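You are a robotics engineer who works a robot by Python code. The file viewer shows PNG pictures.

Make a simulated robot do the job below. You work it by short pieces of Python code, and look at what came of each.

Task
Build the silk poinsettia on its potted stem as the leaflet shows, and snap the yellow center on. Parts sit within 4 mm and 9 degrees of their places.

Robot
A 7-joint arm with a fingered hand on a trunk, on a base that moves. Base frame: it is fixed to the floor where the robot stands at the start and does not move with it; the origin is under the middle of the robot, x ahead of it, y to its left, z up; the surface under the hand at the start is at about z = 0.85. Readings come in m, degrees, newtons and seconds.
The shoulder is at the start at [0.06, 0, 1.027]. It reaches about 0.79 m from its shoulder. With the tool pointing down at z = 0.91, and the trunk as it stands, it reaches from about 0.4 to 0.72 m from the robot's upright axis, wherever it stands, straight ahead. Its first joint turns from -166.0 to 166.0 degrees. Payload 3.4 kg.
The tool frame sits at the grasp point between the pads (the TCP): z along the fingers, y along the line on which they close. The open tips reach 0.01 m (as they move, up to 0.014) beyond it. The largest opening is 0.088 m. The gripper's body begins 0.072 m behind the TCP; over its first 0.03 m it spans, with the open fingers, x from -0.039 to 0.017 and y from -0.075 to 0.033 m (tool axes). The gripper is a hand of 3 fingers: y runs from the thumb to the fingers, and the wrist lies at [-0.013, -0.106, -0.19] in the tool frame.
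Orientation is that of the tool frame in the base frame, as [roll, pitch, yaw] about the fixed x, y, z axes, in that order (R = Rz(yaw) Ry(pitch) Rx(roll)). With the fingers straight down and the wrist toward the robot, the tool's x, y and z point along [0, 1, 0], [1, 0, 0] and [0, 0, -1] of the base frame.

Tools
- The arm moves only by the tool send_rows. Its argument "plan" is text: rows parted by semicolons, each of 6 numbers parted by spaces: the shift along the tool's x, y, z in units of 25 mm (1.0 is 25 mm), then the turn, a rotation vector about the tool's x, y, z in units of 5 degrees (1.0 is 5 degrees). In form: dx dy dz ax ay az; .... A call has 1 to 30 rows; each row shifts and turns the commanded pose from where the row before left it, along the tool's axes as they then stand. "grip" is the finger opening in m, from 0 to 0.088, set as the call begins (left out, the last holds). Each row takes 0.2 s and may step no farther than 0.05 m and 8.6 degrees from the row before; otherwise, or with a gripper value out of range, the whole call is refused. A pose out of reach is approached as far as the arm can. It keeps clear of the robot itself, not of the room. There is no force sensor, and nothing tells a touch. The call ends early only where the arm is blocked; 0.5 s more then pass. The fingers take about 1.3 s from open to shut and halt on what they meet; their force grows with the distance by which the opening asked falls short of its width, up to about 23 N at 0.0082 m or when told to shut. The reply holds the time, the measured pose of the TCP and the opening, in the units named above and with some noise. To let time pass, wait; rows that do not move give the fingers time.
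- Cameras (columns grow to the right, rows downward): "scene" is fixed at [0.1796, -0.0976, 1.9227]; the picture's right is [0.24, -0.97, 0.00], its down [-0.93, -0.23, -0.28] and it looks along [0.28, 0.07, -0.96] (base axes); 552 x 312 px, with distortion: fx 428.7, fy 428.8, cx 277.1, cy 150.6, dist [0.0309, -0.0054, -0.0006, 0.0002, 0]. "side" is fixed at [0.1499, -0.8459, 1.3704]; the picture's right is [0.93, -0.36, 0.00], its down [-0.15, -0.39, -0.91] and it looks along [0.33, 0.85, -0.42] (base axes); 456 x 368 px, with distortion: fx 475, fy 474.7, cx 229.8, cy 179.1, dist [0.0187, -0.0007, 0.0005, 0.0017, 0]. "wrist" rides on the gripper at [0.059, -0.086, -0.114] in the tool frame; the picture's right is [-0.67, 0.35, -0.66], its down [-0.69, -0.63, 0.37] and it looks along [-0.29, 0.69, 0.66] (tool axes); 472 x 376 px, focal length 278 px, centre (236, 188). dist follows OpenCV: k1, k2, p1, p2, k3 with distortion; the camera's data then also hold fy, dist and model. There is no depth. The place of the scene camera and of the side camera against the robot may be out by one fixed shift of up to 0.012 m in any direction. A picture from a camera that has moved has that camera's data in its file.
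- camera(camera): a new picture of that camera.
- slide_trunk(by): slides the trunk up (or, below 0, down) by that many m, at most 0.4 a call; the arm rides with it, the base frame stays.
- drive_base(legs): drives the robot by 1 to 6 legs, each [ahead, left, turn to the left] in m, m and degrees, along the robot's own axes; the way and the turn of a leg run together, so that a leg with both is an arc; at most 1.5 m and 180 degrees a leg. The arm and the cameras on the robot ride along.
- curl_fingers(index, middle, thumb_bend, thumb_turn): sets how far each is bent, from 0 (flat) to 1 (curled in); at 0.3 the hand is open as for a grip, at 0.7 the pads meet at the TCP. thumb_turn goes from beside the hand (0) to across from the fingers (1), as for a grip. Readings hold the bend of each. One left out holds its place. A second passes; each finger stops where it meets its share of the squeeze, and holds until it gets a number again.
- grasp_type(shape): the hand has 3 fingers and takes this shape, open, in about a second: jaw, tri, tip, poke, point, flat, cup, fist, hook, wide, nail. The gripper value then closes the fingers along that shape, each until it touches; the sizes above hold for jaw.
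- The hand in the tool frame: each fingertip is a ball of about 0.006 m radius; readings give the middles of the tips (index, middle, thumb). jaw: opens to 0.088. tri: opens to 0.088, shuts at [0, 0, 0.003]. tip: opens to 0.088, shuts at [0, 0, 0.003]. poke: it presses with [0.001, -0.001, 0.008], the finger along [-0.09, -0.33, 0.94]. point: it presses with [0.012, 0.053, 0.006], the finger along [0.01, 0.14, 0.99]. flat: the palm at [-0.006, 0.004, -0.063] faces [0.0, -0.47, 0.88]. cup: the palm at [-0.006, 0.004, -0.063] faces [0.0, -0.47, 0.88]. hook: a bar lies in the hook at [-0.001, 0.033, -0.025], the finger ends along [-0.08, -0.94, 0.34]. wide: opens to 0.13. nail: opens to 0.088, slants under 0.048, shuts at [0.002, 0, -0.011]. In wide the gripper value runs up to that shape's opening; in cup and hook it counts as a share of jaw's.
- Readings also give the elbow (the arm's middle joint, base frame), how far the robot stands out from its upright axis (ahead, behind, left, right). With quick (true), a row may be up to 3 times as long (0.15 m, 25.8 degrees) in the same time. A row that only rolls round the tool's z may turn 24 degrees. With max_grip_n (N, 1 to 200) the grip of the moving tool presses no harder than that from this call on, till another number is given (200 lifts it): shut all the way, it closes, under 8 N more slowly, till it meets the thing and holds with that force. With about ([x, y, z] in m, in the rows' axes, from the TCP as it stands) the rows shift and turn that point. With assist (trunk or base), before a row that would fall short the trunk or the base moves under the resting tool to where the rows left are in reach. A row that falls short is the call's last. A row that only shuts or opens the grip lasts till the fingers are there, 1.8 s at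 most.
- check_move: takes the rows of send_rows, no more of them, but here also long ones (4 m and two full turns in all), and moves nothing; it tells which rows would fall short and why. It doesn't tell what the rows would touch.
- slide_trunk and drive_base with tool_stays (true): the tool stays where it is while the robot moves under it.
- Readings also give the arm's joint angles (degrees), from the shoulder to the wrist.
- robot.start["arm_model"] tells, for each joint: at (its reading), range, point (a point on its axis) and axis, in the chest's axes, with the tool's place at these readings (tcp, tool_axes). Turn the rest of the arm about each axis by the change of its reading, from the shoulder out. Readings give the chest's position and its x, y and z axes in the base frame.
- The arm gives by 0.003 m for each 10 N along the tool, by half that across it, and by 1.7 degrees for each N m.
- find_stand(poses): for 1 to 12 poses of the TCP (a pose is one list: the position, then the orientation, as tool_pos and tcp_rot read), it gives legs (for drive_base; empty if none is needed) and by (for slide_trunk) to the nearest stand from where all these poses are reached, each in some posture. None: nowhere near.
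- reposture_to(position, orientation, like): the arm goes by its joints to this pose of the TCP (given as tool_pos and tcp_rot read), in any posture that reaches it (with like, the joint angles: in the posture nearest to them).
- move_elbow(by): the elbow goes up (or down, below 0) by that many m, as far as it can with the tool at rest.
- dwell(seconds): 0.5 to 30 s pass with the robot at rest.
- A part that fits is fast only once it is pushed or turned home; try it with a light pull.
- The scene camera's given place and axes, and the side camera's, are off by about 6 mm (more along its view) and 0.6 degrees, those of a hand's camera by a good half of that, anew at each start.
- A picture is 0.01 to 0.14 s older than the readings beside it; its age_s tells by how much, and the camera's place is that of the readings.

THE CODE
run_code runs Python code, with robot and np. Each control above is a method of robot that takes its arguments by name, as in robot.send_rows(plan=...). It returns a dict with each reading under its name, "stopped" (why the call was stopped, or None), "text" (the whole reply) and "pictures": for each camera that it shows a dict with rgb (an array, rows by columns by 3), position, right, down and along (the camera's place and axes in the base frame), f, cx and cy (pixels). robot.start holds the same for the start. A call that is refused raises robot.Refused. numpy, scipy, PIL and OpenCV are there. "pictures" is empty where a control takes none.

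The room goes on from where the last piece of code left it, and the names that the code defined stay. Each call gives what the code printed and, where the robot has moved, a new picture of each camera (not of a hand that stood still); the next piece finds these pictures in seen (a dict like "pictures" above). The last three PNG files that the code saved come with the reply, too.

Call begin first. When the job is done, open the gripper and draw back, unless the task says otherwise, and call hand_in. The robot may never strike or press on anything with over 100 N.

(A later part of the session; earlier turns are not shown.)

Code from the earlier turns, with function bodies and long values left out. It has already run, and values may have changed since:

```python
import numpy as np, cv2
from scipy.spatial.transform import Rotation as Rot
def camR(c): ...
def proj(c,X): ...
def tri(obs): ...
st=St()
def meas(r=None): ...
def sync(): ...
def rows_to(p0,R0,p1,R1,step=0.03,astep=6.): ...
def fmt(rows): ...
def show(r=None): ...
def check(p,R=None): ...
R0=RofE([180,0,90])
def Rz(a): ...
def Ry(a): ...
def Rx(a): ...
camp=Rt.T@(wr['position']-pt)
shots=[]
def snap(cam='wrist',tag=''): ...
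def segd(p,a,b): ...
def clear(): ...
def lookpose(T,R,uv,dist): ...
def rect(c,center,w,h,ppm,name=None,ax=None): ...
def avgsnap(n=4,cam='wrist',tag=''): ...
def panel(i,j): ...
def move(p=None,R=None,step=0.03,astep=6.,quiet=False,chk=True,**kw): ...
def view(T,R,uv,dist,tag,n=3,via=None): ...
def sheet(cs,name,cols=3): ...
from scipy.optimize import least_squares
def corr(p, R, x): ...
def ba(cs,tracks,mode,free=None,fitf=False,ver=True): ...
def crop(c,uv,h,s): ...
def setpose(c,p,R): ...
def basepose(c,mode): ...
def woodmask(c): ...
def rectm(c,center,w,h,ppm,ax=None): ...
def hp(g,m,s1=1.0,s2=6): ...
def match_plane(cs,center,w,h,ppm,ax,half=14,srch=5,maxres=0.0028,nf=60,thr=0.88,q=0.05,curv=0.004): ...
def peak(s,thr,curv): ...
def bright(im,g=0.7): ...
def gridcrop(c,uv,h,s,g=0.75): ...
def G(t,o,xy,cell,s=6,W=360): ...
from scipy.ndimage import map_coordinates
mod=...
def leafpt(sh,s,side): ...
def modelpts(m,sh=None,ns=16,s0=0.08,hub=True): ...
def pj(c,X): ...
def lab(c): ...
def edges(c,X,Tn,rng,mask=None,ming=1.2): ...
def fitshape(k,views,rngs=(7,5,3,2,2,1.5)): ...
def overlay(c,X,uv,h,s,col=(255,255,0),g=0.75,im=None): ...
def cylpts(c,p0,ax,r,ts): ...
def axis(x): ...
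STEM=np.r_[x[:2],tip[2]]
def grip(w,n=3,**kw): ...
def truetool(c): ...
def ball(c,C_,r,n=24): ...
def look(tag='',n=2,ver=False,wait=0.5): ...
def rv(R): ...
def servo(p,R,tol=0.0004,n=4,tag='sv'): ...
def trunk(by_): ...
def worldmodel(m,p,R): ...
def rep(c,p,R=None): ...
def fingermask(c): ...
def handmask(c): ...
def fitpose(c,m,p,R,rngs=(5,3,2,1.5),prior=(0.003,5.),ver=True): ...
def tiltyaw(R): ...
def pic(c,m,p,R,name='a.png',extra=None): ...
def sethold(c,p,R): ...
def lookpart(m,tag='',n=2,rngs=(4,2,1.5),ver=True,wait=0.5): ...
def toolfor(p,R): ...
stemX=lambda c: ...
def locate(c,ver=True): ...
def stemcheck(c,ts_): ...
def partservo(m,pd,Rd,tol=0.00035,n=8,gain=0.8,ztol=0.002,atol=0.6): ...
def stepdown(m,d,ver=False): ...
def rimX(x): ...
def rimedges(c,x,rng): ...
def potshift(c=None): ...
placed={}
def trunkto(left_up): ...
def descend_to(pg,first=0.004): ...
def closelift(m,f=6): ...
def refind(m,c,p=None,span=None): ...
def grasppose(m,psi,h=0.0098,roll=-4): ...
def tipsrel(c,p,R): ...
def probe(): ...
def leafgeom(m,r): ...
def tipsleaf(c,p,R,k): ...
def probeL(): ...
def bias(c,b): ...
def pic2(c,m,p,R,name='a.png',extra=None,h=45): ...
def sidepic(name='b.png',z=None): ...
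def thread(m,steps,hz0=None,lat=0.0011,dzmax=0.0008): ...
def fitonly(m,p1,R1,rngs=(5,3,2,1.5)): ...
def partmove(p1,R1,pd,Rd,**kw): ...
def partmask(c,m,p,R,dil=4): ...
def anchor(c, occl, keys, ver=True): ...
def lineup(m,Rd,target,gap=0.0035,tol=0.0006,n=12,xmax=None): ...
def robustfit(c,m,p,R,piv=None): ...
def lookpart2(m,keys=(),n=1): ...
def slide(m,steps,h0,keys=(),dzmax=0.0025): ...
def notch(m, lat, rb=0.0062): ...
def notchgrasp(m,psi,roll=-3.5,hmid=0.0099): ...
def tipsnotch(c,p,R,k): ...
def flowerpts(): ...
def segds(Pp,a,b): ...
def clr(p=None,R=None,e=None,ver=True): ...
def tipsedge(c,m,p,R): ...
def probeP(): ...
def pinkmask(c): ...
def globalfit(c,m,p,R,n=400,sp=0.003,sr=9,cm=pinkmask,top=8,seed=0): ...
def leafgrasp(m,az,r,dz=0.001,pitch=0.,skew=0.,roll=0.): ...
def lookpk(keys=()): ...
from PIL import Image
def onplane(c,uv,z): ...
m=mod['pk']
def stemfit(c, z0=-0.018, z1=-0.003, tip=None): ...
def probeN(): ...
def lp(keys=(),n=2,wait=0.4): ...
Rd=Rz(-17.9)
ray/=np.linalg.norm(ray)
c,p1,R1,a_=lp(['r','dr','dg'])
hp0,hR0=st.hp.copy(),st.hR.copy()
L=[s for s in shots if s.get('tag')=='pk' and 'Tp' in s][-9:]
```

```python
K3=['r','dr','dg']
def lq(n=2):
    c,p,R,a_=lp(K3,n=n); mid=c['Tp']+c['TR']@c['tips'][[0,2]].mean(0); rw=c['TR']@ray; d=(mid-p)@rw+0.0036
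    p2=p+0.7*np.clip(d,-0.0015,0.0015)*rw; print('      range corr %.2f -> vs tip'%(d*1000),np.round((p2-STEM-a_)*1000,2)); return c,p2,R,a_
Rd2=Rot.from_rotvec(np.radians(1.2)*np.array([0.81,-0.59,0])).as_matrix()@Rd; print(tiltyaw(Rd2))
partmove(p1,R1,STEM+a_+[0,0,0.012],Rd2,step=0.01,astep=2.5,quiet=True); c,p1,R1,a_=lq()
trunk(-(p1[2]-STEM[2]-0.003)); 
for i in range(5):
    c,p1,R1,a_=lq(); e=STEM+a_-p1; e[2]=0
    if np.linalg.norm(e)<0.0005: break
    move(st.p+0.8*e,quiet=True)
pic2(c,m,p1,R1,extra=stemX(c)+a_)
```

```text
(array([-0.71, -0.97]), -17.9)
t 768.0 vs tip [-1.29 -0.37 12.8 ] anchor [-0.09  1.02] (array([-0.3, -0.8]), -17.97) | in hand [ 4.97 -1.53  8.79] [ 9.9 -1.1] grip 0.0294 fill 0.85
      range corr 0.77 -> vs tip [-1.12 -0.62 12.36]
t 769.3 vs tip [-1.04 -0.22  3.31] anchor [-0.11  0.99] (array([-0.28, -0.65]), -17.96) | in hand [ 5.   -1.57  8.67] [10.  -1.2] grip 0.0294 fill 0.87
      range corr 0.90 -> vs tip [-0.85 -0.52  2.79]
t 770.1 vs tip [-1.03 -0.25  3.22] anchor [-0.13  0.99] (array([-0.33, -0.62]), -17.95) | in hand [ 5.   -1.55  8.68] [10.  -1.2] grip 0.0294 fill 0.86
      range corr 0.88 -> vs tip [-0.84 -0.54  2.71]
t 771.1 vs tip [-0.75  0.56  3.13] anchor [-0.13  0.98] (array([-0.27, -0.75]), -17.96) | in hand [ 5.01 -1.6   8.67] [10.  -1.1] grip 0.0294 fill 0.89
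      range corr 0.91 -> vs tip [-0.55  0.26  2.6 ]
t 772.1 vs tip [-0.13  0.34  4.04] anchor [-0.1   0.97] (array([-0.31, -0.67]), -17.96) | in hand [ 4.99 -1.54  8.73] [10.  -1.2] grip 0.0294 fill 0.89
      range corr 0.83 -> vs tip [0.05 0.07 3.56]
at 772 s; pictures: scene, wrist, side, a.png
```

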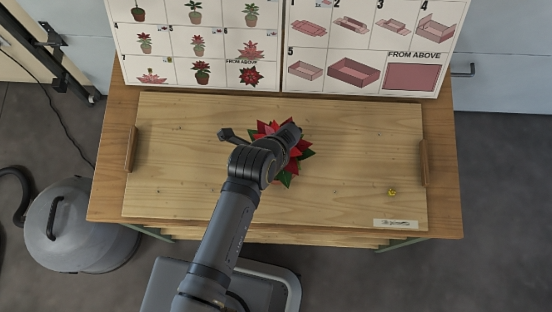

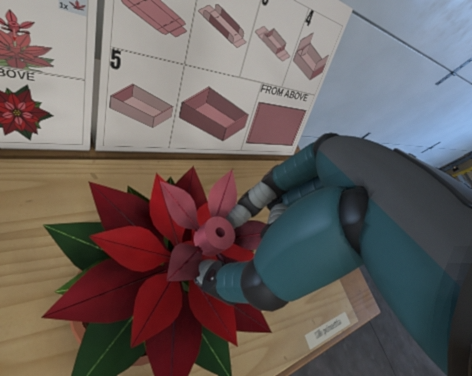

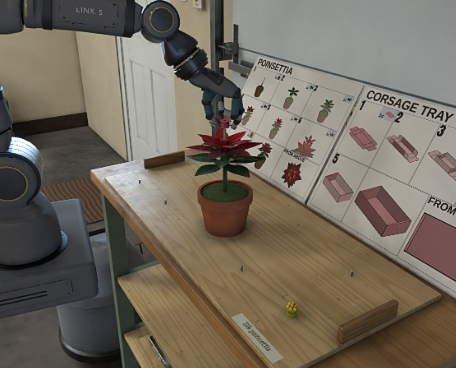

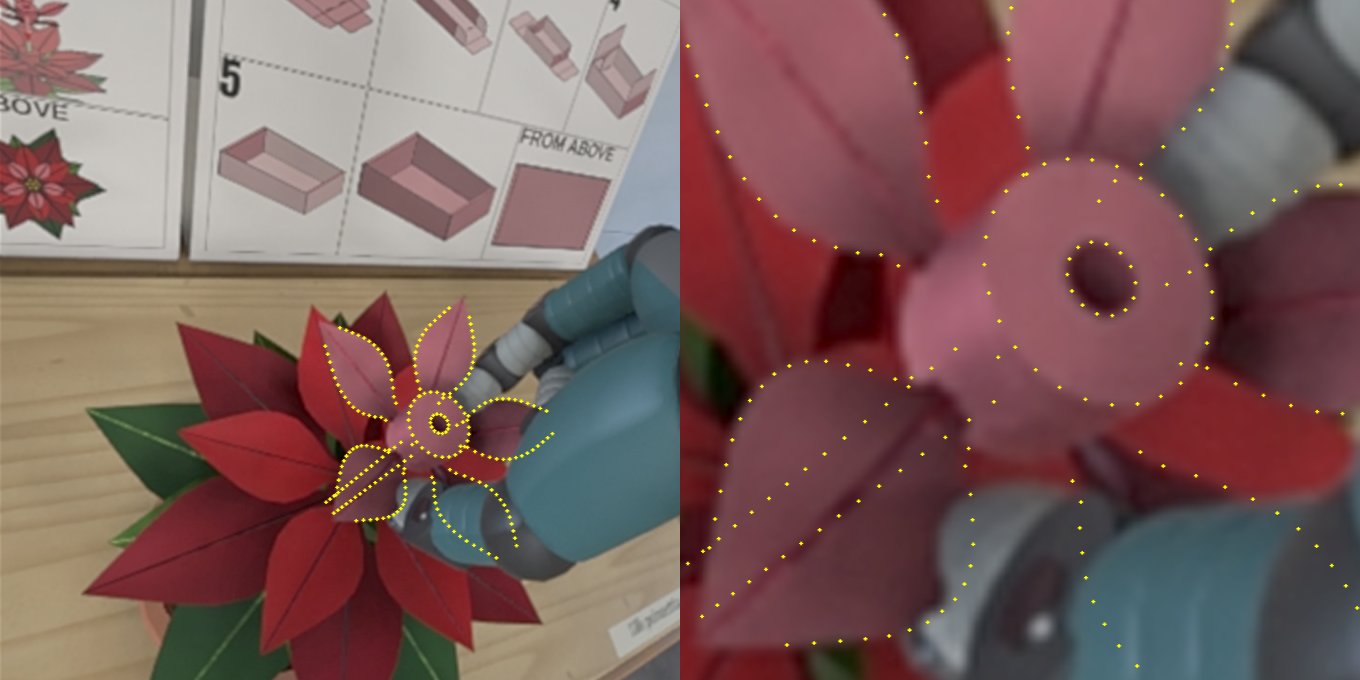

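```python
h0,hR0=st.hp.copy(),st.hR.copy()
def slide2(steps):
    for d in steps:
        trunk(-d); c,p,R,a_=lq(n=1)
        if (h0-st.hp)[2]>0.0015 or np.abs(rv(st.hR@hR0.T)).max()>5: print('HALT'); break
    return c,p,R,a_
c,p1,R1,a_=slide2([0.004,0.002,0.002,0.002,0.003]); pic2(c,m,p1,R1,extra=stemX(c)+a_)
```

```text
t 773.3 vs tip [0.32 0.26 0.14] anchor [-0.09  1.  ] (array([-0.29, -0.76]), -17.95) | in hand [ 5.05 -1.65  8.6 ] [ 9.9 -1.1] grip 0.0294 fill 0.91
      range corr 1.01 -> vs tip [ 0.53 -0.07 -0.45]
t 774.4 vs tip [-0.02 -0.26 -2.16] anchor [-0.09  0.93] (array([-0.38, -0.64]), -17.94) | in hand [ 4.98 -1.48  8.79] [10.  -1.3] grip 0.0294 fill 0.89
      range corr 0.75 -> vs tip [ 0.14 -0.51 -2.6 ]
t 775.7 vs tip [ 0.05 -0.19 -4.7 ] anchor [-0.11  0.87] (array([-0.31, -0.26]), -17.8) | in hand [ 4.74 -1.25  9.04] [10.3 -1.4] grip 0.029 fill 0.87
      range corr 0.36 -> vs tip [ 0.13 -0.31 -4.91]
t 776.9 vs tip [ 0.01  0.07 -6.72] anchor [-0.15  0.9 ] (array([-0.38, -0.06]), -17.77) | in hand [ 4.69 -1.2   9.11] [10.4 -1.6] grip 0.029 fill 0.90
      range corr 0.26 -> vs tip [ 0.07 -0.02 -6.86]
t 778.0 vs tip [ 0.57 -0.09 -9.87] anchor [-0.16  0.83] (array([-0.45, -0.16]), -17.71) | in hand [ 4.73 -1.18  9.17] [10.3 -1.6] grip 0.029 fill 0.90
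      range corr 0.21 -> vs tip [ 0.62 -0.16 -9.99]
at 778 s; pictures: scene, wrist, side, a.png
```

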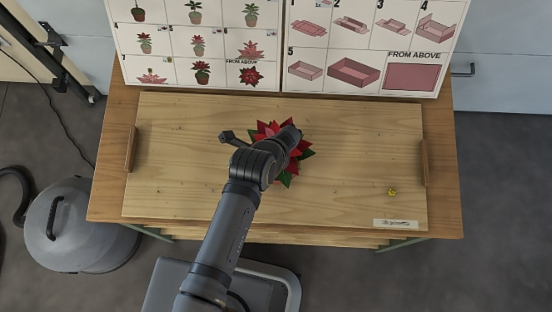

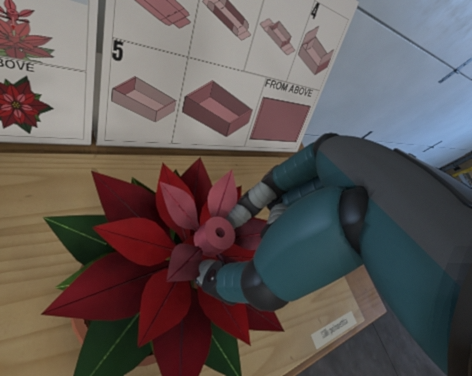

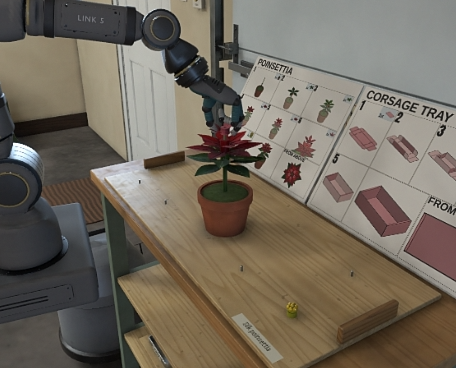

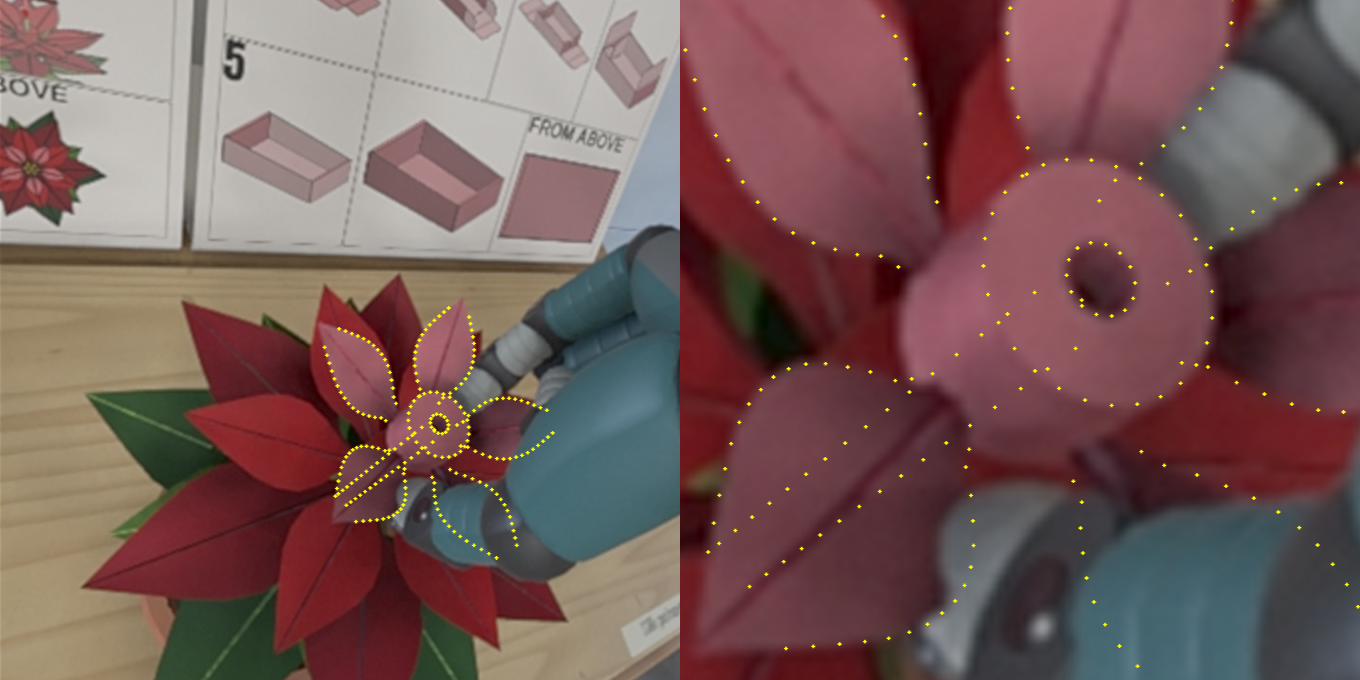

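```python
c,p1,R1,a_=slide2([0.004,0.004,0.0025]); pic2(c,m,p1,R1,extra=stemX(c)+a_); tipsedge(c,m,p1,R1)
print([np.round(np.array(leafgeom(mod['r'],r_))*1000,1) for r_ in (0.02,0.025,0.03,0.035)])
```

```text
t 779.3 vs tip [  0.23  -0.39 -13.86] anchor [-0.09  0.83] (array([-0.49, -0.23]), -17.62) | in hand [ 4.8  -1.19  9.17] [10.2 -1.6] grip 0.029 fill 0.88
      range corr 0.24 -> vs tip [  0.28  -0.46 -14.  ]
t 780.6 vs tip [ -0.11   0.08 -16.71] anchor [0.01 0.78] (array([-0.08, -0.12]), -17.6) | in hand [ 4.89 -1.51  8.76] [10.5 -1.4] grip 0.029 fill 0.90
      range corr 0.76 -> vs tip [  0.05  -0.17 -17.15]
t 782.0 vs tip [ -0.41   0.51 -19.69] anchor [0.   0.81] (array([0.29, 0.13]), -17.6) | in hand [ 4.88 -1.65  8.54] [10.9 -1.2] grip 0.029 fill 0.88
      range corr 1.00 -> vs tip [ -0.2    0.18 -20.27]
    rho 20.2 az -34 z 4.2 (edge 3.9 away, z 8.0) | rho 22.5 az -110 z 49.2 (edge 4.1 away, z 8.9) | rho 19.9 az 179 z 6.9 (edge 4.2 away, z 7.9) grip 0.029
[array([9.2, 7.2]), array([11.9,  9.1]), array([13. , 10.7]), array([12.6, 12.1])]
at 782 s; pictures: scene, wrist, side, a.png
```

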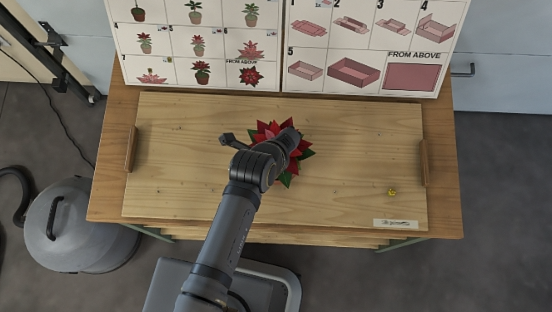

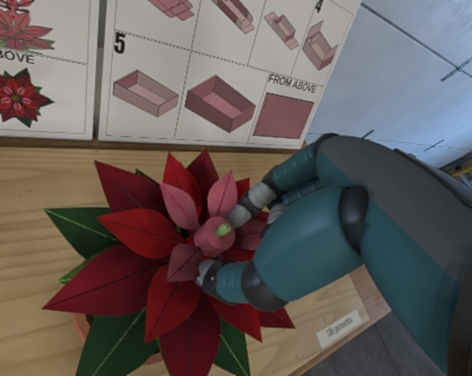

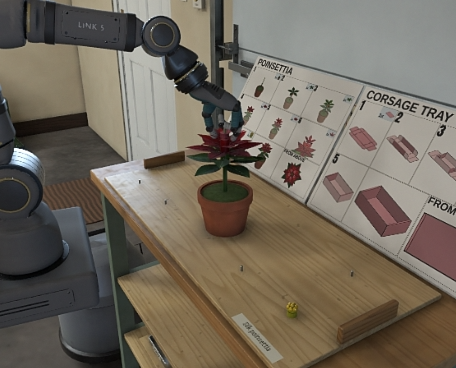

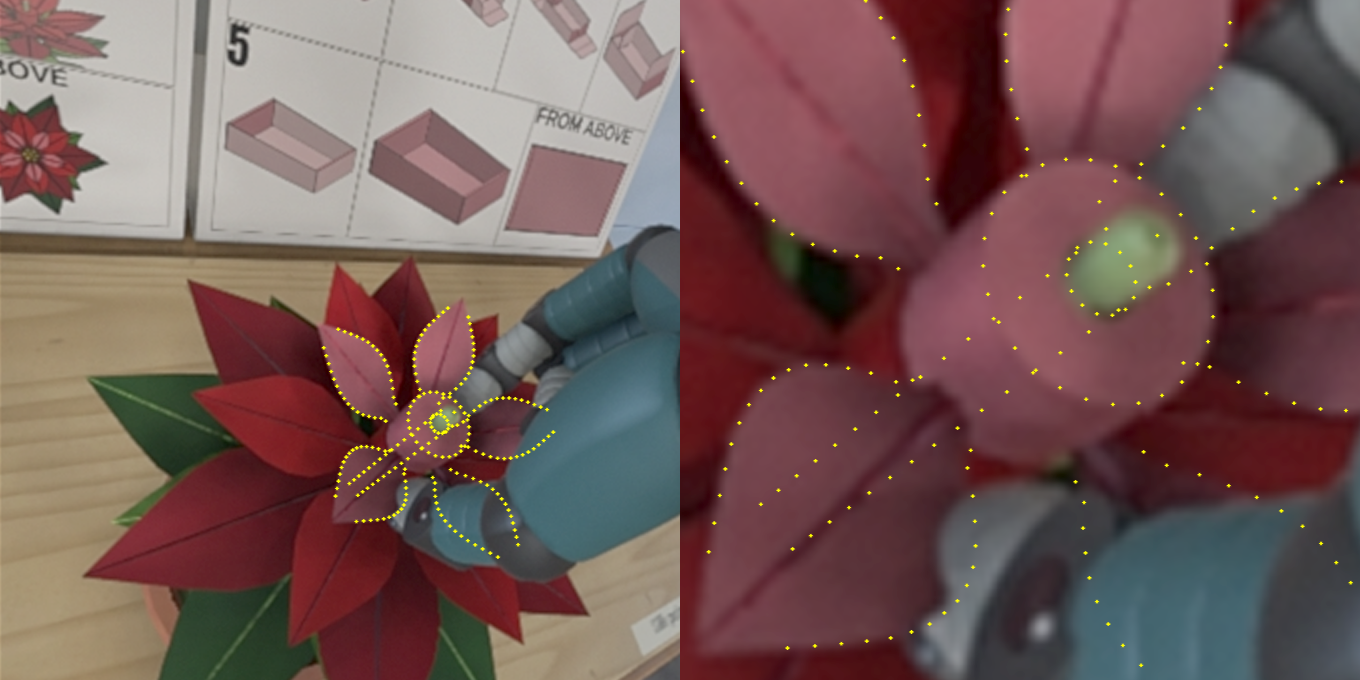

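```python
def seefree(k='pk',pz=1.0568,yaw=-17.7):
    c=look('fr',n=2); p,R=fitpose(c,mod[k],np.r_[STEM[:2],pz]+[0,0.001,0],Rz(yaw),rngs=(6,4,2.5,1.5),ver=False); a_=anchor(c,partmask(c,mod[k],p,R),K3,ver=True)
    print('vs tip',np.round((p-STEM-a_)*1000,2),tiltyaw(R)); tipsedge(c,mod[k],p,R); return c,p,R,a_
grip(0.036,4); c,p1,R1,a_=seefree()
grip(0.047,4); c,p1,R1,a_=seefree(yaw=tiltyaw(R1)[1]); pic2(c,m,p1,R1,extra=stemX(c)+a_)
```

```text
grip 0.036 -> 0.037 [0.53, 0.93, 0.54, 1.0] [[-0.0004, 0.0239, 0.0035], [-0.0076, -0.0036, -0.0409], [0.0002, -0.0258, 0.0032]] None
  anchor shift mm [ 0.06  0.83 -0.06 -0.12 -0.16] n [84, 70, 34] med px 0.28
vs tip [  0.25   0.48 -20.97] (array([-1.64,  1.36]), -20.8)
    rho 26.1 az -31 z 3.7 (edge 4.3 away, z 10.4) | rho 22.0 az -105 z 47.5 (edge 3.6 away, z 8.9) | rho 24.7 az 180 z 7.6 (edge 5.6 away, z 9.3) grip 0.0371
grip 0.047 -> 0.0454 [0.49, 0.93, 0.49, 1.0] [[-0.0001, 0.0293, 0.003], [-0.0076, -0.0036, -0.0409], [0.0004, -0.0299, 0.0034]] None
  anchor shift mm [ 0.08  0.76 -0.03 -0.11 -0.22] n [72, 69, 34] med px 0.28
vs tip [  0.07   0.72 -21.04] (array([0.34, 0.22]), -20.61)
    rho 31.4 az -28 z 5.2 (edge 6.4 away, z 11.9) | rho 22.2 az -110 z 47.5 (edge 4.2 away, z 8.9) | rho 29.1 az 175 z 6.2 (edge 6.3 away, z 11.1) grip 0.0454
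at 786 s; pictures: scene, wrist, side, a.png
```

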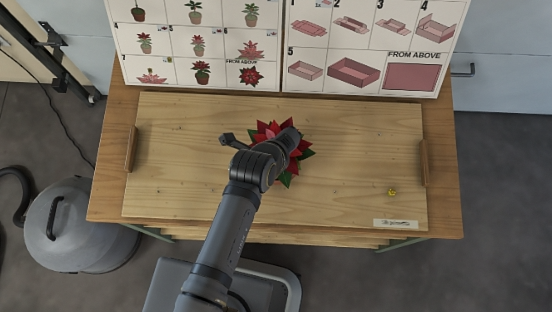

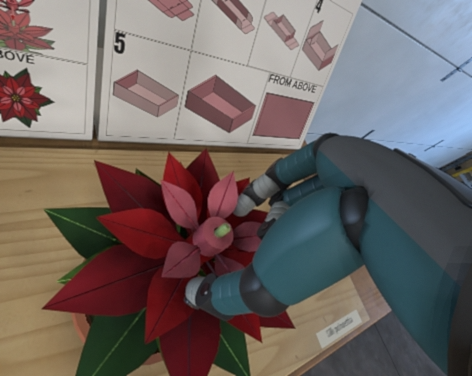

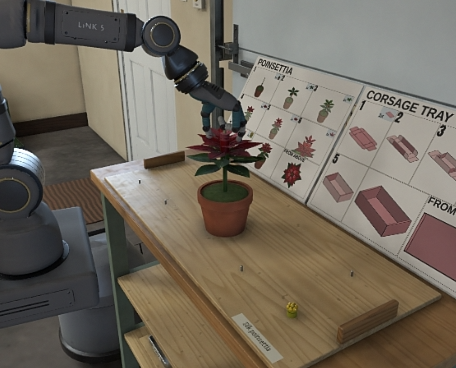

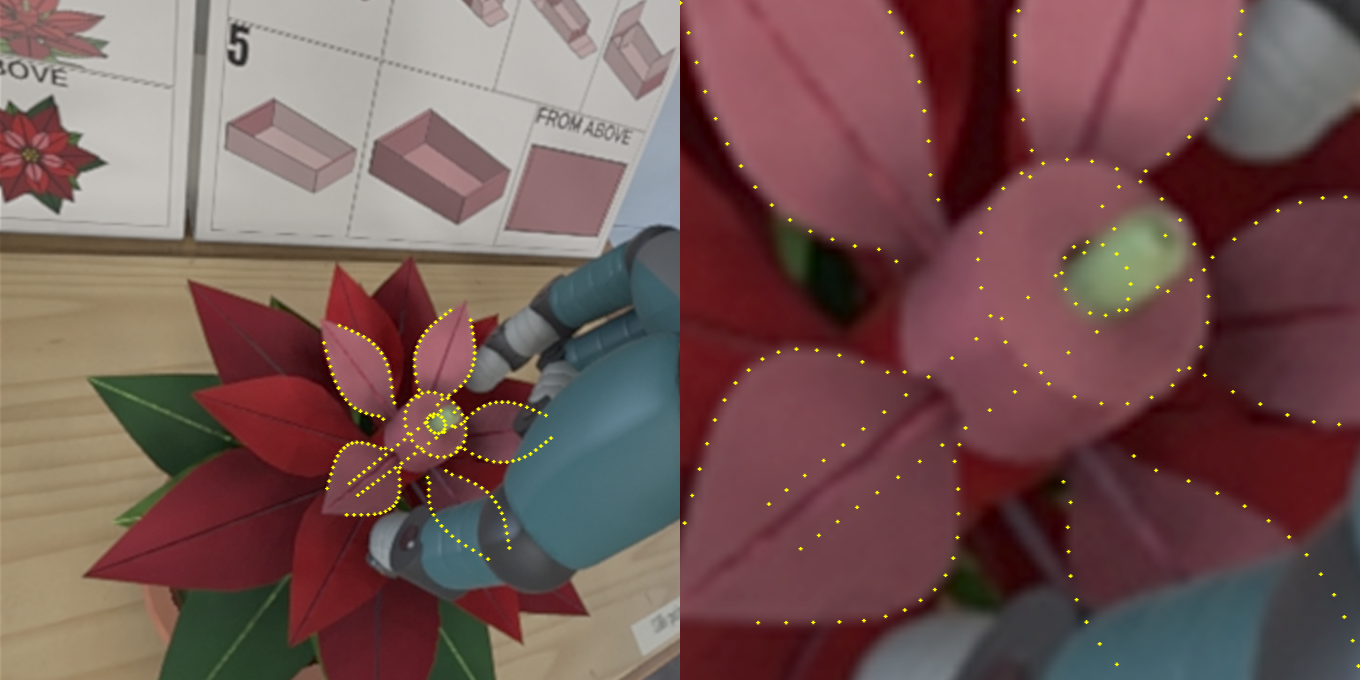

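```python
xd=st.R[:,0].copy(); xd[2]=0; xd/=np.linalg.norm(xd)
move(st.p-0.003*xd+[0,0,0.0015],quiet=True); grip(0.052,3); c,p1,R1,a_=seefree(yaw=tiltyaw(R1)[1])
trunk(0.006); c,p1,R1,a_=seefree(yaw=tiltyaw(R1)[1])
if p1[2]-STEM[2]<-0.0195:
    trunk(0.035); c,p1,R1,a_=seefree(yaw=tiltyaw(R1)[1])
pic2(c,m,p1,R1,extra=stemX(c)+a_); potshift()
```

```text
grip 0.052 -> 0.0521 [0.46, 0.93, 0.46, 1.0] [[0.0008, 0.0319, 0.0029], [-0.0076, -0.0036, -0.0409], [-0.0005, -0.0326, 0.0033]] None
  anchor shift mm [ 0.18  0.8  -0.13 -0.14 -0.22] n [53, 63, 33] med px 0.24
vs tip [ -0.02   0.75 -20.88] (array([0.44, 0.13]), -20.64)
    rho 35.1 az -30 z 7.4 (edge 9.8 away, z 12.7) | rho 24.8 az -107 z 49.5 (edge 5.6 away, z 9.4) | rho 31.7 az -179 z 8.0 (edge 9.5 away, z 11.4) grip 0.0521
  anchor shift mm [ 0.06  0.76 -0.05 -0.15 -0.18] n [55, 63, 36] med px 0.25
vs tip [  0.04   0.65 -20.97] (array([0.36, 0.27]), -20.62)
    rho 34.7 az -29 z 13.3 (edge 9.4 away, z 12.6) | rho 24.7 az -108 z 55.4 (edge 5.7 away, z 9.3) | rho 32.0 az -180 z 14.0 (edge 10.0 away, z 11.4) grip 0.0521
  anchor shift mm [-0.02  0.95 -0.07 -0.17 -0.09] n [92, 61, 36] med px 0.24
vs tip [  0.12   0.6  -20.7 ] (array([0.14, 0.08]), -20.63)
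    rho 34.5 az -30 z 48.1 (edge 9.6 away, z 12.3) | rho 25.0 az -109 z 90.3 (edge 5.6 away, z 9.6) | rho 32.5 az -179 z 48.9 (edge 10.0 away, z 11.6) grip 0.0521
  pot shift mm (side; wrist) [array([ 0.13, -0.04])]
at 791 s; pictures: scene, wrist, side, a.png
```

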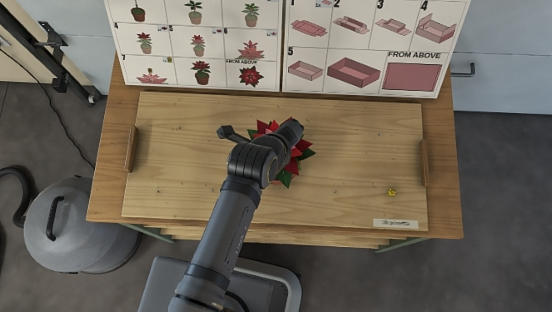

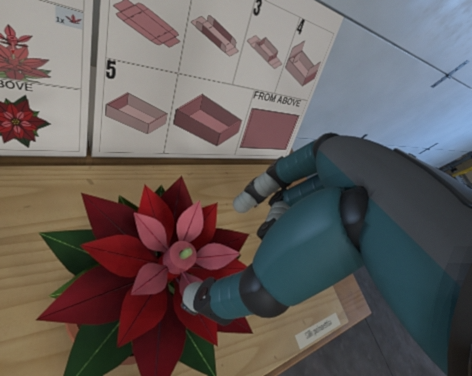

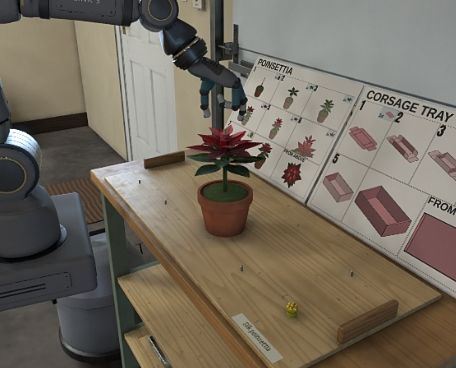

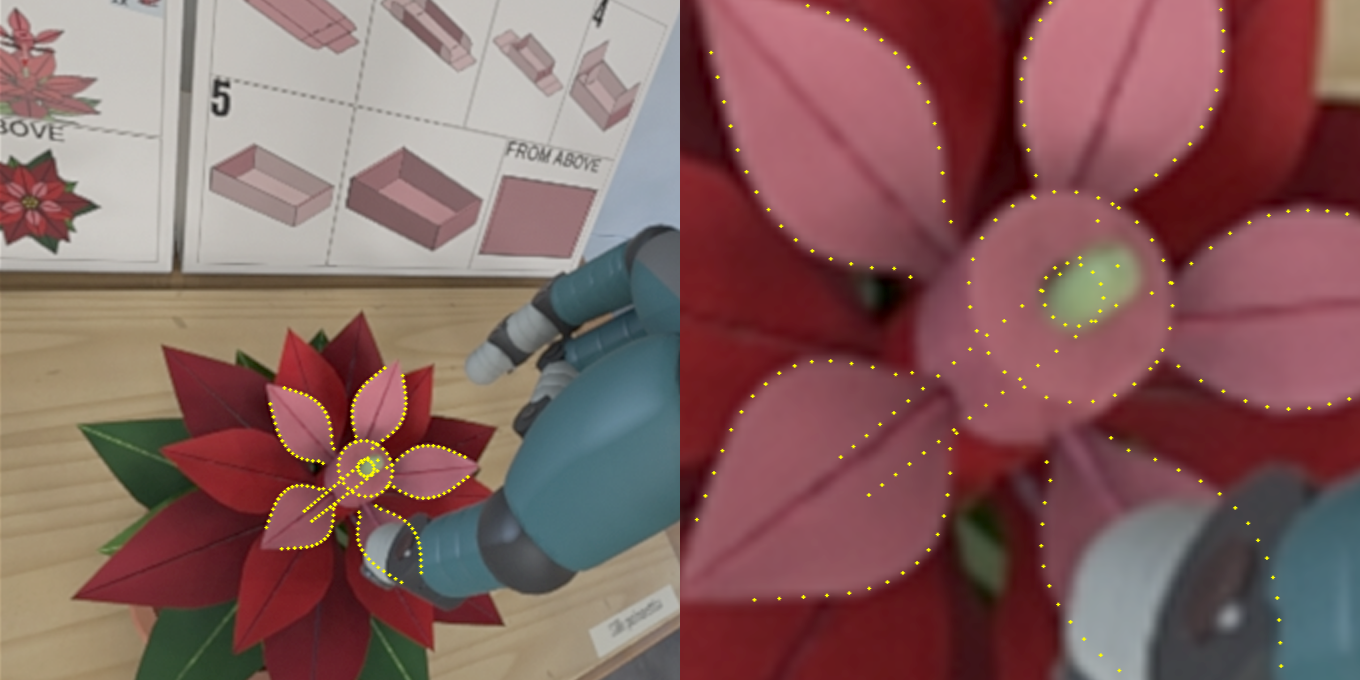

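```python
placed['pk']=(np.r_[STEM[:2],1.0572],Rz(-20.63))
YC=np.array([0.4522,-0.3395,0.8596])
st.last=robot.grasp_type(shape='tri'); grip(0.045,3,max_grip_n=8)
Ry_=Rz(15)@R0
move(np.r_[YC[:2],st.p[2]],Ry_,step=0.025); 
pm,Rm=meas(); e=np.array(st.last['elbow'])
for dz in (0.1,0.2,0.26): clr(pm-[0,0,dz],Rm,e-[0,0,dz])
trunk(0.925-pm[2]); c=look('yc',n=6,ver=True); print(c['Tp'],st.last['trunk travel left (down, up)'])
Image.fromarray(bright(crop(c,proj(c,YC+[0,0,0.012]),35,12))).save('a.png'); yv=[c]
```

```text
grip 0.045 -> 0.0448 [0.5, 0.49, 0.5, 1.0] [[0.0071, 0.0285, 0.0027], [-0.0078, 0.0292, 0.0028], [0.0004, -0.0277, 0.0012]] None
err mm [ 2.9  1.4 -1.6] deg [ 0.24 -0.14 -0.4 ] pos [0.4551, -0.3381, 1.1105] rot [179.8, -0.2, 104.6] grip 0.0445 stopped None q [34.7, 36.1, -32.8, 53.5, 54.7, 85.1, -75.1]
  clearance {'fore': 0.166, 'wrist': 0.26, 'base': 0.219, 'palm': 0.185, 'thumb': 0.207, 'cam': 0.181} elbow [ 0.1926 -0.1182  1.1389]
  clearance {'fore': 0.129, 'wrist': 0.225, 'base': 0.193, 'palm': 0.177, 'thumb': 0.209, 'cam': 0.166} elbow [ 0.1926 -0.1182  1.0389]
  clearance {'fore': 0.124, 'wrist': 0.214, 'base': 0.197, 'palm': 0.194, 'thumb': 0.224, 'cam': 0.17} elbow [ 0.1926 -0.1182  0.9789]
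loc n [183, 148] dx [ 0.26  0.23 -0.17 -0.12 -0.05 -0.04] med 0.35 sd [0.07 0.09 0.06 0.02 0.01 0.01]
[ 0.4556 -0.3383  0.9243] [-0.336, 0.254]
at 800 s; pictures: scene, wrist, side, a.png
```

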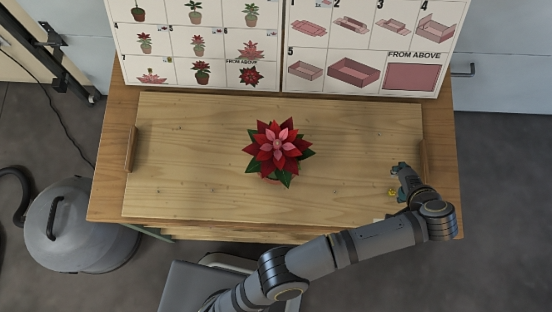

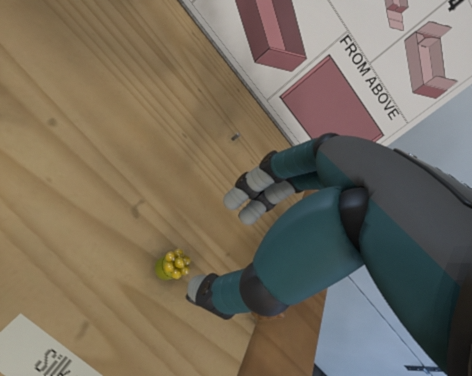

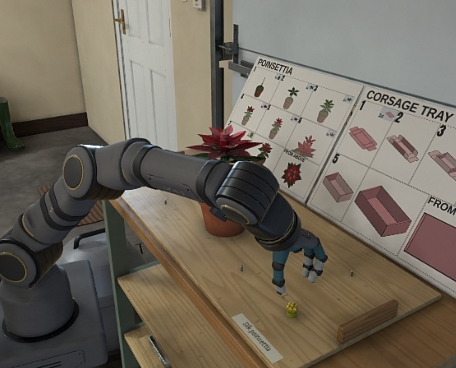

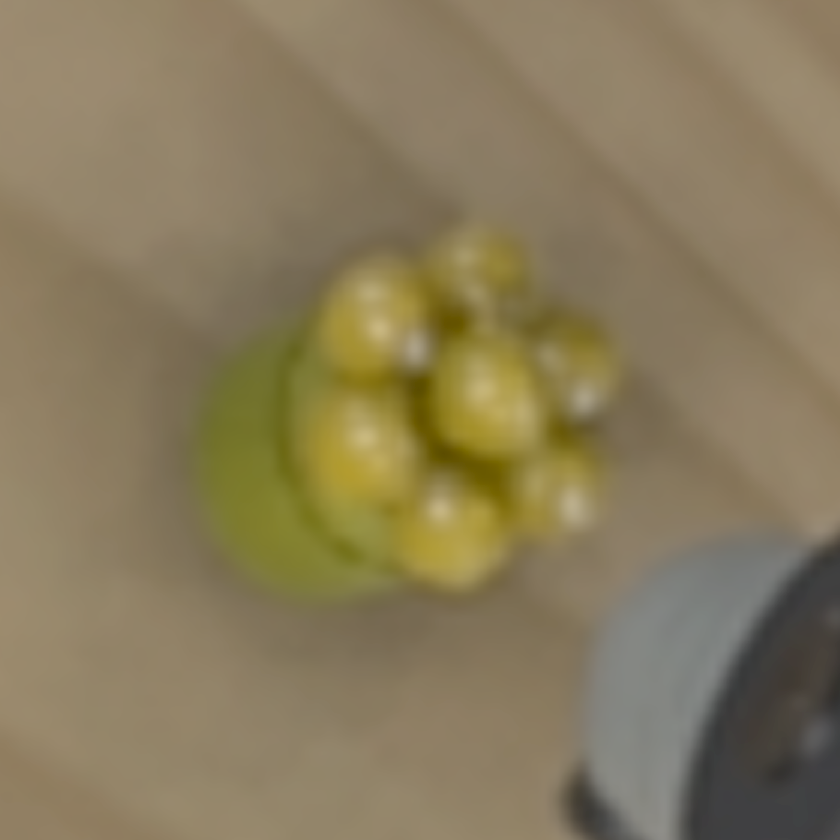

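```python
r=robot.move_elbow(by=0.1); st.last=r; print(r['text'][:420]); clr()
c=look('yc',n=2); print(c['Tp'],st.p)
yv=[];ims=[]
for psi,off in ((15,[0,0,0.042]),(50,[0,0,0.042]),(-10,[0,0,0.042])):
    R_=Rz(psi)@R0
    move(st.p+(YC+off-c['Tp']),R_,quiet=True); clr(); c=look('yc',n=8,ver=True); yv.append(c); ims.append(bright(crop(c,proj(c,YC+[0,0,0.012]),28,10)))
Image.fromarray(np.hstack(ims)).save('a.png'); print(st.last['joint angles'])
```

```text
time_s: 801.4
tool_pos: [0.4545, -0.3392, 0.9252]
tcp_rot: [179.8, -0.2, 104.6]
grip_width: 0.0445
shape: tri
bend: [0.5, 0.49, 0.5, 1.0]
fingertips: [[0.0071, 0.0285, 0.0027], [-0.0078, 0.0292, 0.0028], [-0.0004, -0.0297, 0.0022]]
joint angles: [42.2, 34.1, -18.2, 53.4, 45.5, 82.0, -72.6]
elbow: [0.1805, -0.1246, 1.0593]
out of reach, approached as far as the arm can: row 1
trunk travel left (down, up): [-0.336, 0.2
  clearance {'fore': 0.144, 'wrist': 0.23, 'base': 0.196, 'palm': 0.176, 'thumb': 0.209, 'cam': 0.168} elbow [ 0.1805 -0.1246  1.0593]
[ 0.4555 -0.3382  0.9236] [ 0.4522 -0.3395  0.9266]
  clearance {'fore': 0.145, 'wrist': 0.226, 'base': 0.195, 'palm': 0.179, 'thumb': 0.212, 'cam': 0.169} elbow [ 0.1775 -0.1224  1.0628]
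loc n [144, 101] dx [ 0.37  0.86  0.28 -0.06 -0.02 -0.03] med 0.34 sd [0.08 0.09 0.08 0.02 0.01 0.01]
Traceback (most recent call last):
  File "code118", line 6, in <module>
    move(st.p+(YC+off-c['Tp']),R_,quiet=True); clr(); c=look('yc',n=8,ver=True); yv.append(c); ims.append(bright(crop(c,proj(c,YC+[0,0,0.012]),28,10)))
    ~~~~^^^^^^^^^^^^^^^^^^^^^^^^^^^^^^^^^^^^^
  File "code9", line 9, in move
    if not t.startswith('every row is in reach'): raise RuntimeError(t)
                                                  ^^^^^^^^^^^^^^^^^^^^^
RuntimeError: would fall short: row 6 (row 6: the arm is stretched; short by 0.001 m and 5.0 degrees; the last pose is in reach with the trunk moved by 0.05 m; with assist the robot looks for a place from which the rows are in reach)
fingertips at the last pose, as now bent (base frame): [[0.464, -0.313, 0.899], [0.476, -0.322, 0.899], [0.433, -0.361, 0.9]]
at 803 s; pictures: scene, wrist, side
```

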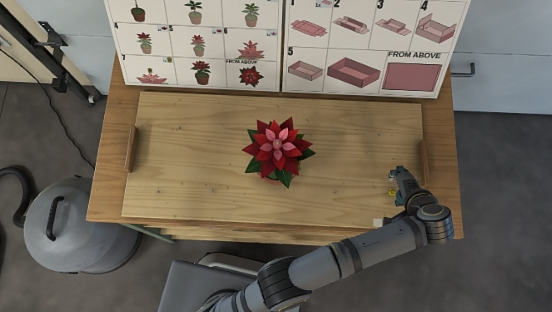

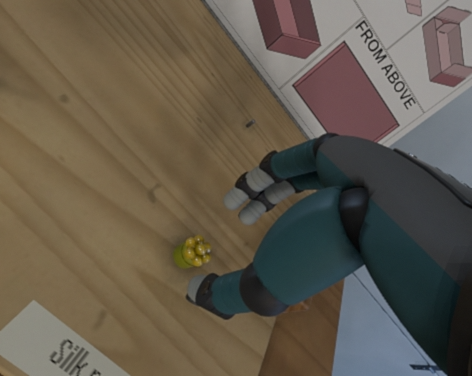

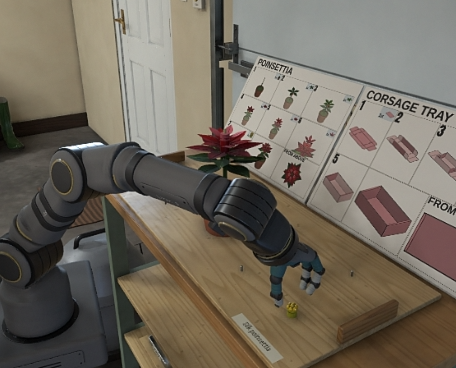

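```python
for psi,off in ((-12,[0,0,0.042]),(-5,[-0.07,-0.028,0.04])):
    R_=Rz(psi)@R0
    move(st.p+(YC+off-c['Tp']),R_,quiet=True); clr(); c=look('yc',n=8,ver=True); yv.append(c); ims.append(bright(crop(c,proj(c,YC+[0,0,0.012]),28,10)))
Image.fromarray(np.hstack(ims)).save('a.png'); print(st.last['joint angles'])
for s in yv: print(np.round(s['position']-YC,4),np.round(proj(s,YC+[0,0,0.012])))
```

```text
clearance {'fore': 0.139, 'wrist': 0.181, 'base': 0.175, 'palm': 0.186, 'thumb': 0.195, 'cam': 0.121} elbow [ 0.1568 -0.0765  1.0953]
loc n [0, 76] dx [ 0.16  0.59  0.8  -0.01  0.02 -0.08] med 0.39 sd [0.2  0.16 0.1  0.05 0.07 0.03]
  clearance {'fore': 0.182, 'wrist': 0.242, 'base': 0.233, 'palm': 0.222, 'thumb': 0.251, 'cam': 0.186} elbow [ 0.1384 -0.0911  1.0933]
loc n [0, 65] dx [ 0.2   0.01 -0.13 -0.06  0.03 -0.09] med 0.44 sd [0.29 0.23 0.26 0.07 0.06 0.04]
[41.5, 20.5, -23.8, 78.5, 43.3, 66.4, -69.6]
[-0.0983  0.0338  0.1553] [193. 252.]
[-0.0724  0.0757  0.1543] [197. 253.]
[-0.1476  0.037   0.1523] [202. 154.]
at 807 s; pictures: scene, wrist, side, a.png
```

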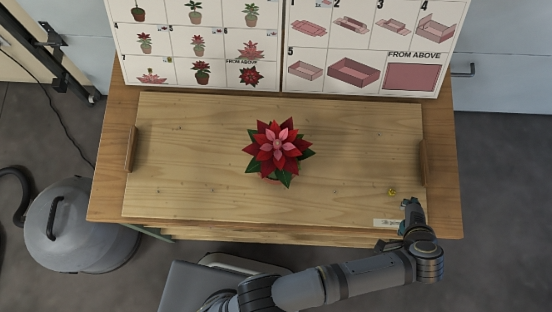

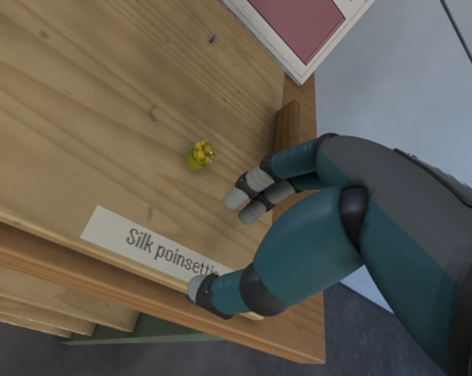

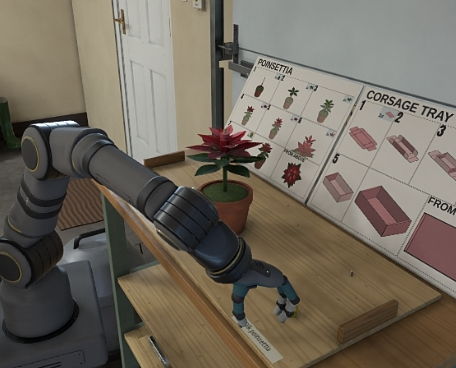

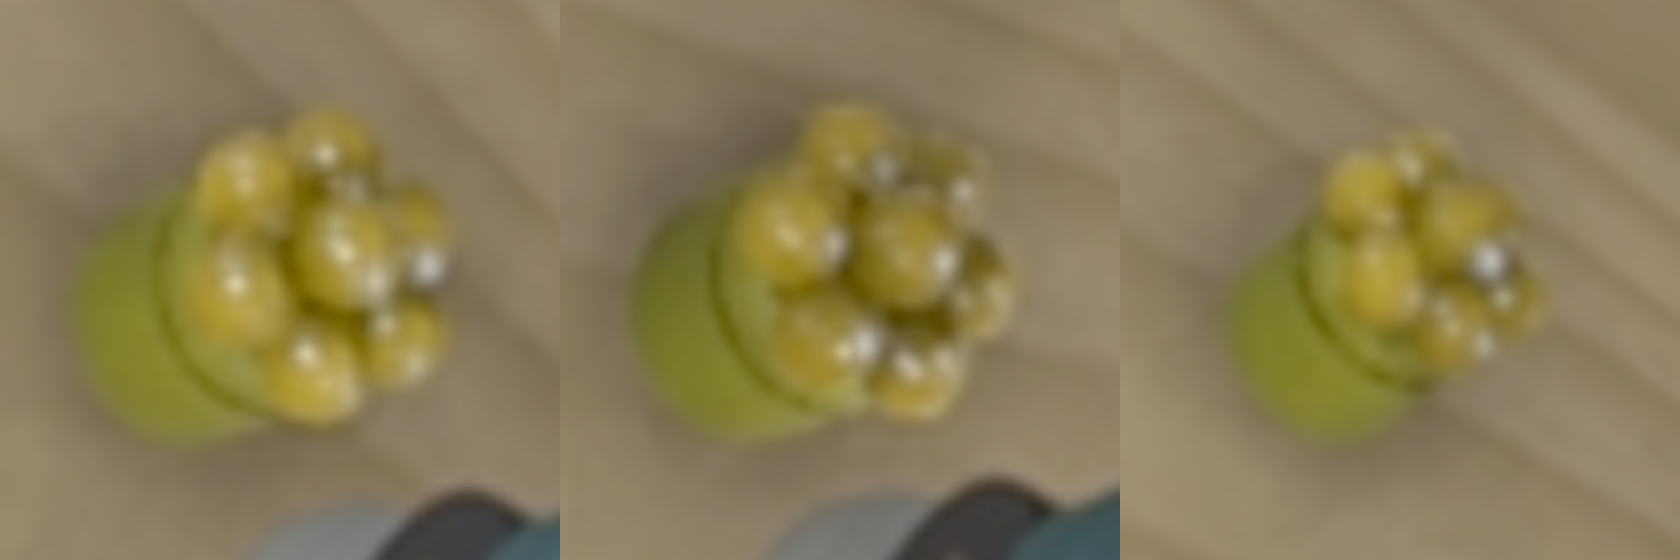

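```python
cray=ray.copy()
def ray(c,uv):
    d=np.array([(uv[0]-c['cx'])/c['f'],(uv[1]-c['cy'])/c['f'],1.])@camR(c); return c['position'],d/np.linalg.norm(d)
# shape: rc, seam height, ring radius, ring z, ball r, top z, top r  (mm)
def ycpts(c,p,R,sh,all_=False):
    rc,hs,rr,zb,rb,zt,rt=np.array(sh)/1000; o=R.T@(c['position']-p); az=np.arctan2(o[1],o[0]); al=np.arccos(rc/np.hypot(*o[:2]))
    P=[];Tn=[];K=[]
    a=az+np.linspace(-al,al,21)*0.97
    for z,k in((0,0),(hs,1)):
        P.append(np.c_[rc*np.cos(a),rc*np.sin(a),0*a+z]);Tn.append(np.c_[-np.sin(a),np.cos(a),0*a]);K+=[k]*len(a)
    for s_ in(-1,1):
        z=np.linspace(0.001,hs-0.001,7);P.append(np.c_[0*z+rc*np.cos(az+s_*al),0*z+rc*np.sin(az+s_*al),z]);Tn.append(np.tile([0,0,s_*1.],(7,1)));K+=[2]*7
    B=[(np.array([rr*np.cos(i*np.pi/3),rr*np.sin(i*np.pi/3),zb]),rb) for i in range(6)]+[(np.array([0,0,zt]),rt)]
    t=np.linspace(0,2*np.pi,20,endpoint=False)
    for i,(C_,r) in enumerate(B):
        v=C_-o;v/=np.linalg.norm(v);e1=np.cross(v,[0,0,1.]);e1/=np.linalg.norm(e1);e2=np.cross(v,e1)
        P.append(C_+r*(np.cos(t)[:,None]*e1+np.sin(t)[:,None]*e2));Tn.append(-np.sin(t)[:,None]*e1+np.cos(t)[:,None]*e2);K+=[3+i]*20
    P=np.vstack(P);K=np.array(K);D=P-o;Ln_=np.linalg.norm(D,axis=1);D/=Ln_[:,None]; vis=np.ones(len(P),bool); outer=vis.copy()
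    for i,(C_,r) in enumerate(B):
        s_=D@(C_-o);d=np.linalg.norm(o+D*s_[:,None]-C_,axis=1);ins=(d<r+0.0005)&(K!=3+i)
        outer&=~ins; vis&=~(ins&(s_<Ln_))
    for z in np.linspace(0,hs+0.002,8):
        Q=o+D*((z-o[2])/D[:,2])[:,None]; outer&=~((np.hypot(Q[:,0],Q[:,1])<rc+0.0004)&(K>=3))
    return P@R.T+p,np.vstack(Tn)@R.T,K,(vis if all_ else outer)
def darkline(c,X,Tn,rng):
    uv=pj(c,X);t=pj(c,X+Tn*1e-4)-uv;t/=np.linalg.norm(t,axis=1)[:,None];nn=np.c_[-t[:,1],t[:,0]];d=np.arange(-rng-1.5,rng+1.51,0.25);Lb=c['rgb'].astype('f4').sum(2)
    pr=sum(map_coordinates(Lb,[(uv[:,None]+nn[:,None]*d[None,:,None]+t[:,None]*o_)[...,k] for k in(1,0)],order=1) for o_ in(-.7,0,.7))/3
    g=np.minimum(pr[:,12:],pr[:,:-12])-pr[:,6:-6];dd=d[6:-6];i=g.argmax(1);gm=g.max(1);w=np.clip(g-0.5*gm[:,None],0,None)
    return uv+nn*((w*dd).sum(1)/(w.sum(1)+1e-9))[:,None],nn,gm>6
def ycobs(c,p,R,sh,rng,mask=None):
    X,Tn,K,ok=ycpts(c,p,R,sh); q,nn,o2,g=edges(c,X,Tn,rng,mask); s_=K==1
    q[s_],nn[s_],o3=darkline(c,X[s_],Tn[s_],rng); o2[s_]&=o3
    return q,nn,ok&o2
def ycim(c,p,R,sh,h=28,s=10):
    X,Tn,K,ok=ycpts(c,p,R,sh,True); return overlay(c,X[ok],proj(c,p+R[:,2]*0.01),h,s,col=(255,0,255))
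tb=[]
for s,uv in zip(yv,[(345,255),(902-560,255),(1468-1120,222)]):
    tb.append((s,proj(s,YC+[0,0,0.012])-28+np.array(uv)/10))
Xt,er=tri(tb); print(Xt,er)
b1=[]
for s,uv in zip(yv,[(237,290),(822-560,335),(1385-1120,275)]): b1.append((s,proj(s,YC+[0,0,0.012])-28+np.array(uv)/10))
Xb,er=tri(b1); print(Xb,er,Xb-Xt,np.degrees(np.arctan2(*(Xb-Xt)[1::-1])))
x=np.r_[Xt[:2]*1000,np.degrees(np.arctan2(*(Xb-Xt)[1::-1]))%60,7.8,12,5.6,(Xb[2]-0.8596)*1000,3,(Xt[2]-0.8596)*1000,3.2]; x0=x.copy()
un=lambda x:(np.r_[x[:2]/1000,0.8596],Rz(x[2]),x[3:])
for rng in(3,2.5,2,1.5,1.5):
    O=[ycobs(s,*un(x),rng) for s in yv]
    f=lambda x:np.concatenate([((pj(s,ycpts(s,*un(x))[0])-q)*nn).sum(1)[ok]/0.3 for s,(q,nn,ok) in zip(yv,O)]+[(x[8:]-x0[8:])/0.3])
    so=least_squares(f,x,loss='cauchy'); x=so.x
print(np.round(x,2),np.median(np.abs(so.fun))*0.3); ysh=x[3:].copy(); YC,RY=un(x)[:2]
Image.fromarray(np.hstack([ycim(s,*un(x)) for s in yv])).save('a.png')
```

```text
[ 0.4512 -0.3389  0.8805] [0.4, 0.6, 0.6]
[ 0.4461 -0.3369  0.8766] [0.1, 0.1, 0.2] [-0.005   0.0019 -0.0039] 159.17299147405407
[ 452.57 -339.65   40.44    7.66    9.84    6.35   15.95    3.09   20.9     3.2 ] 0.14018001892929371
at 807 s; pictures: a.png
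```

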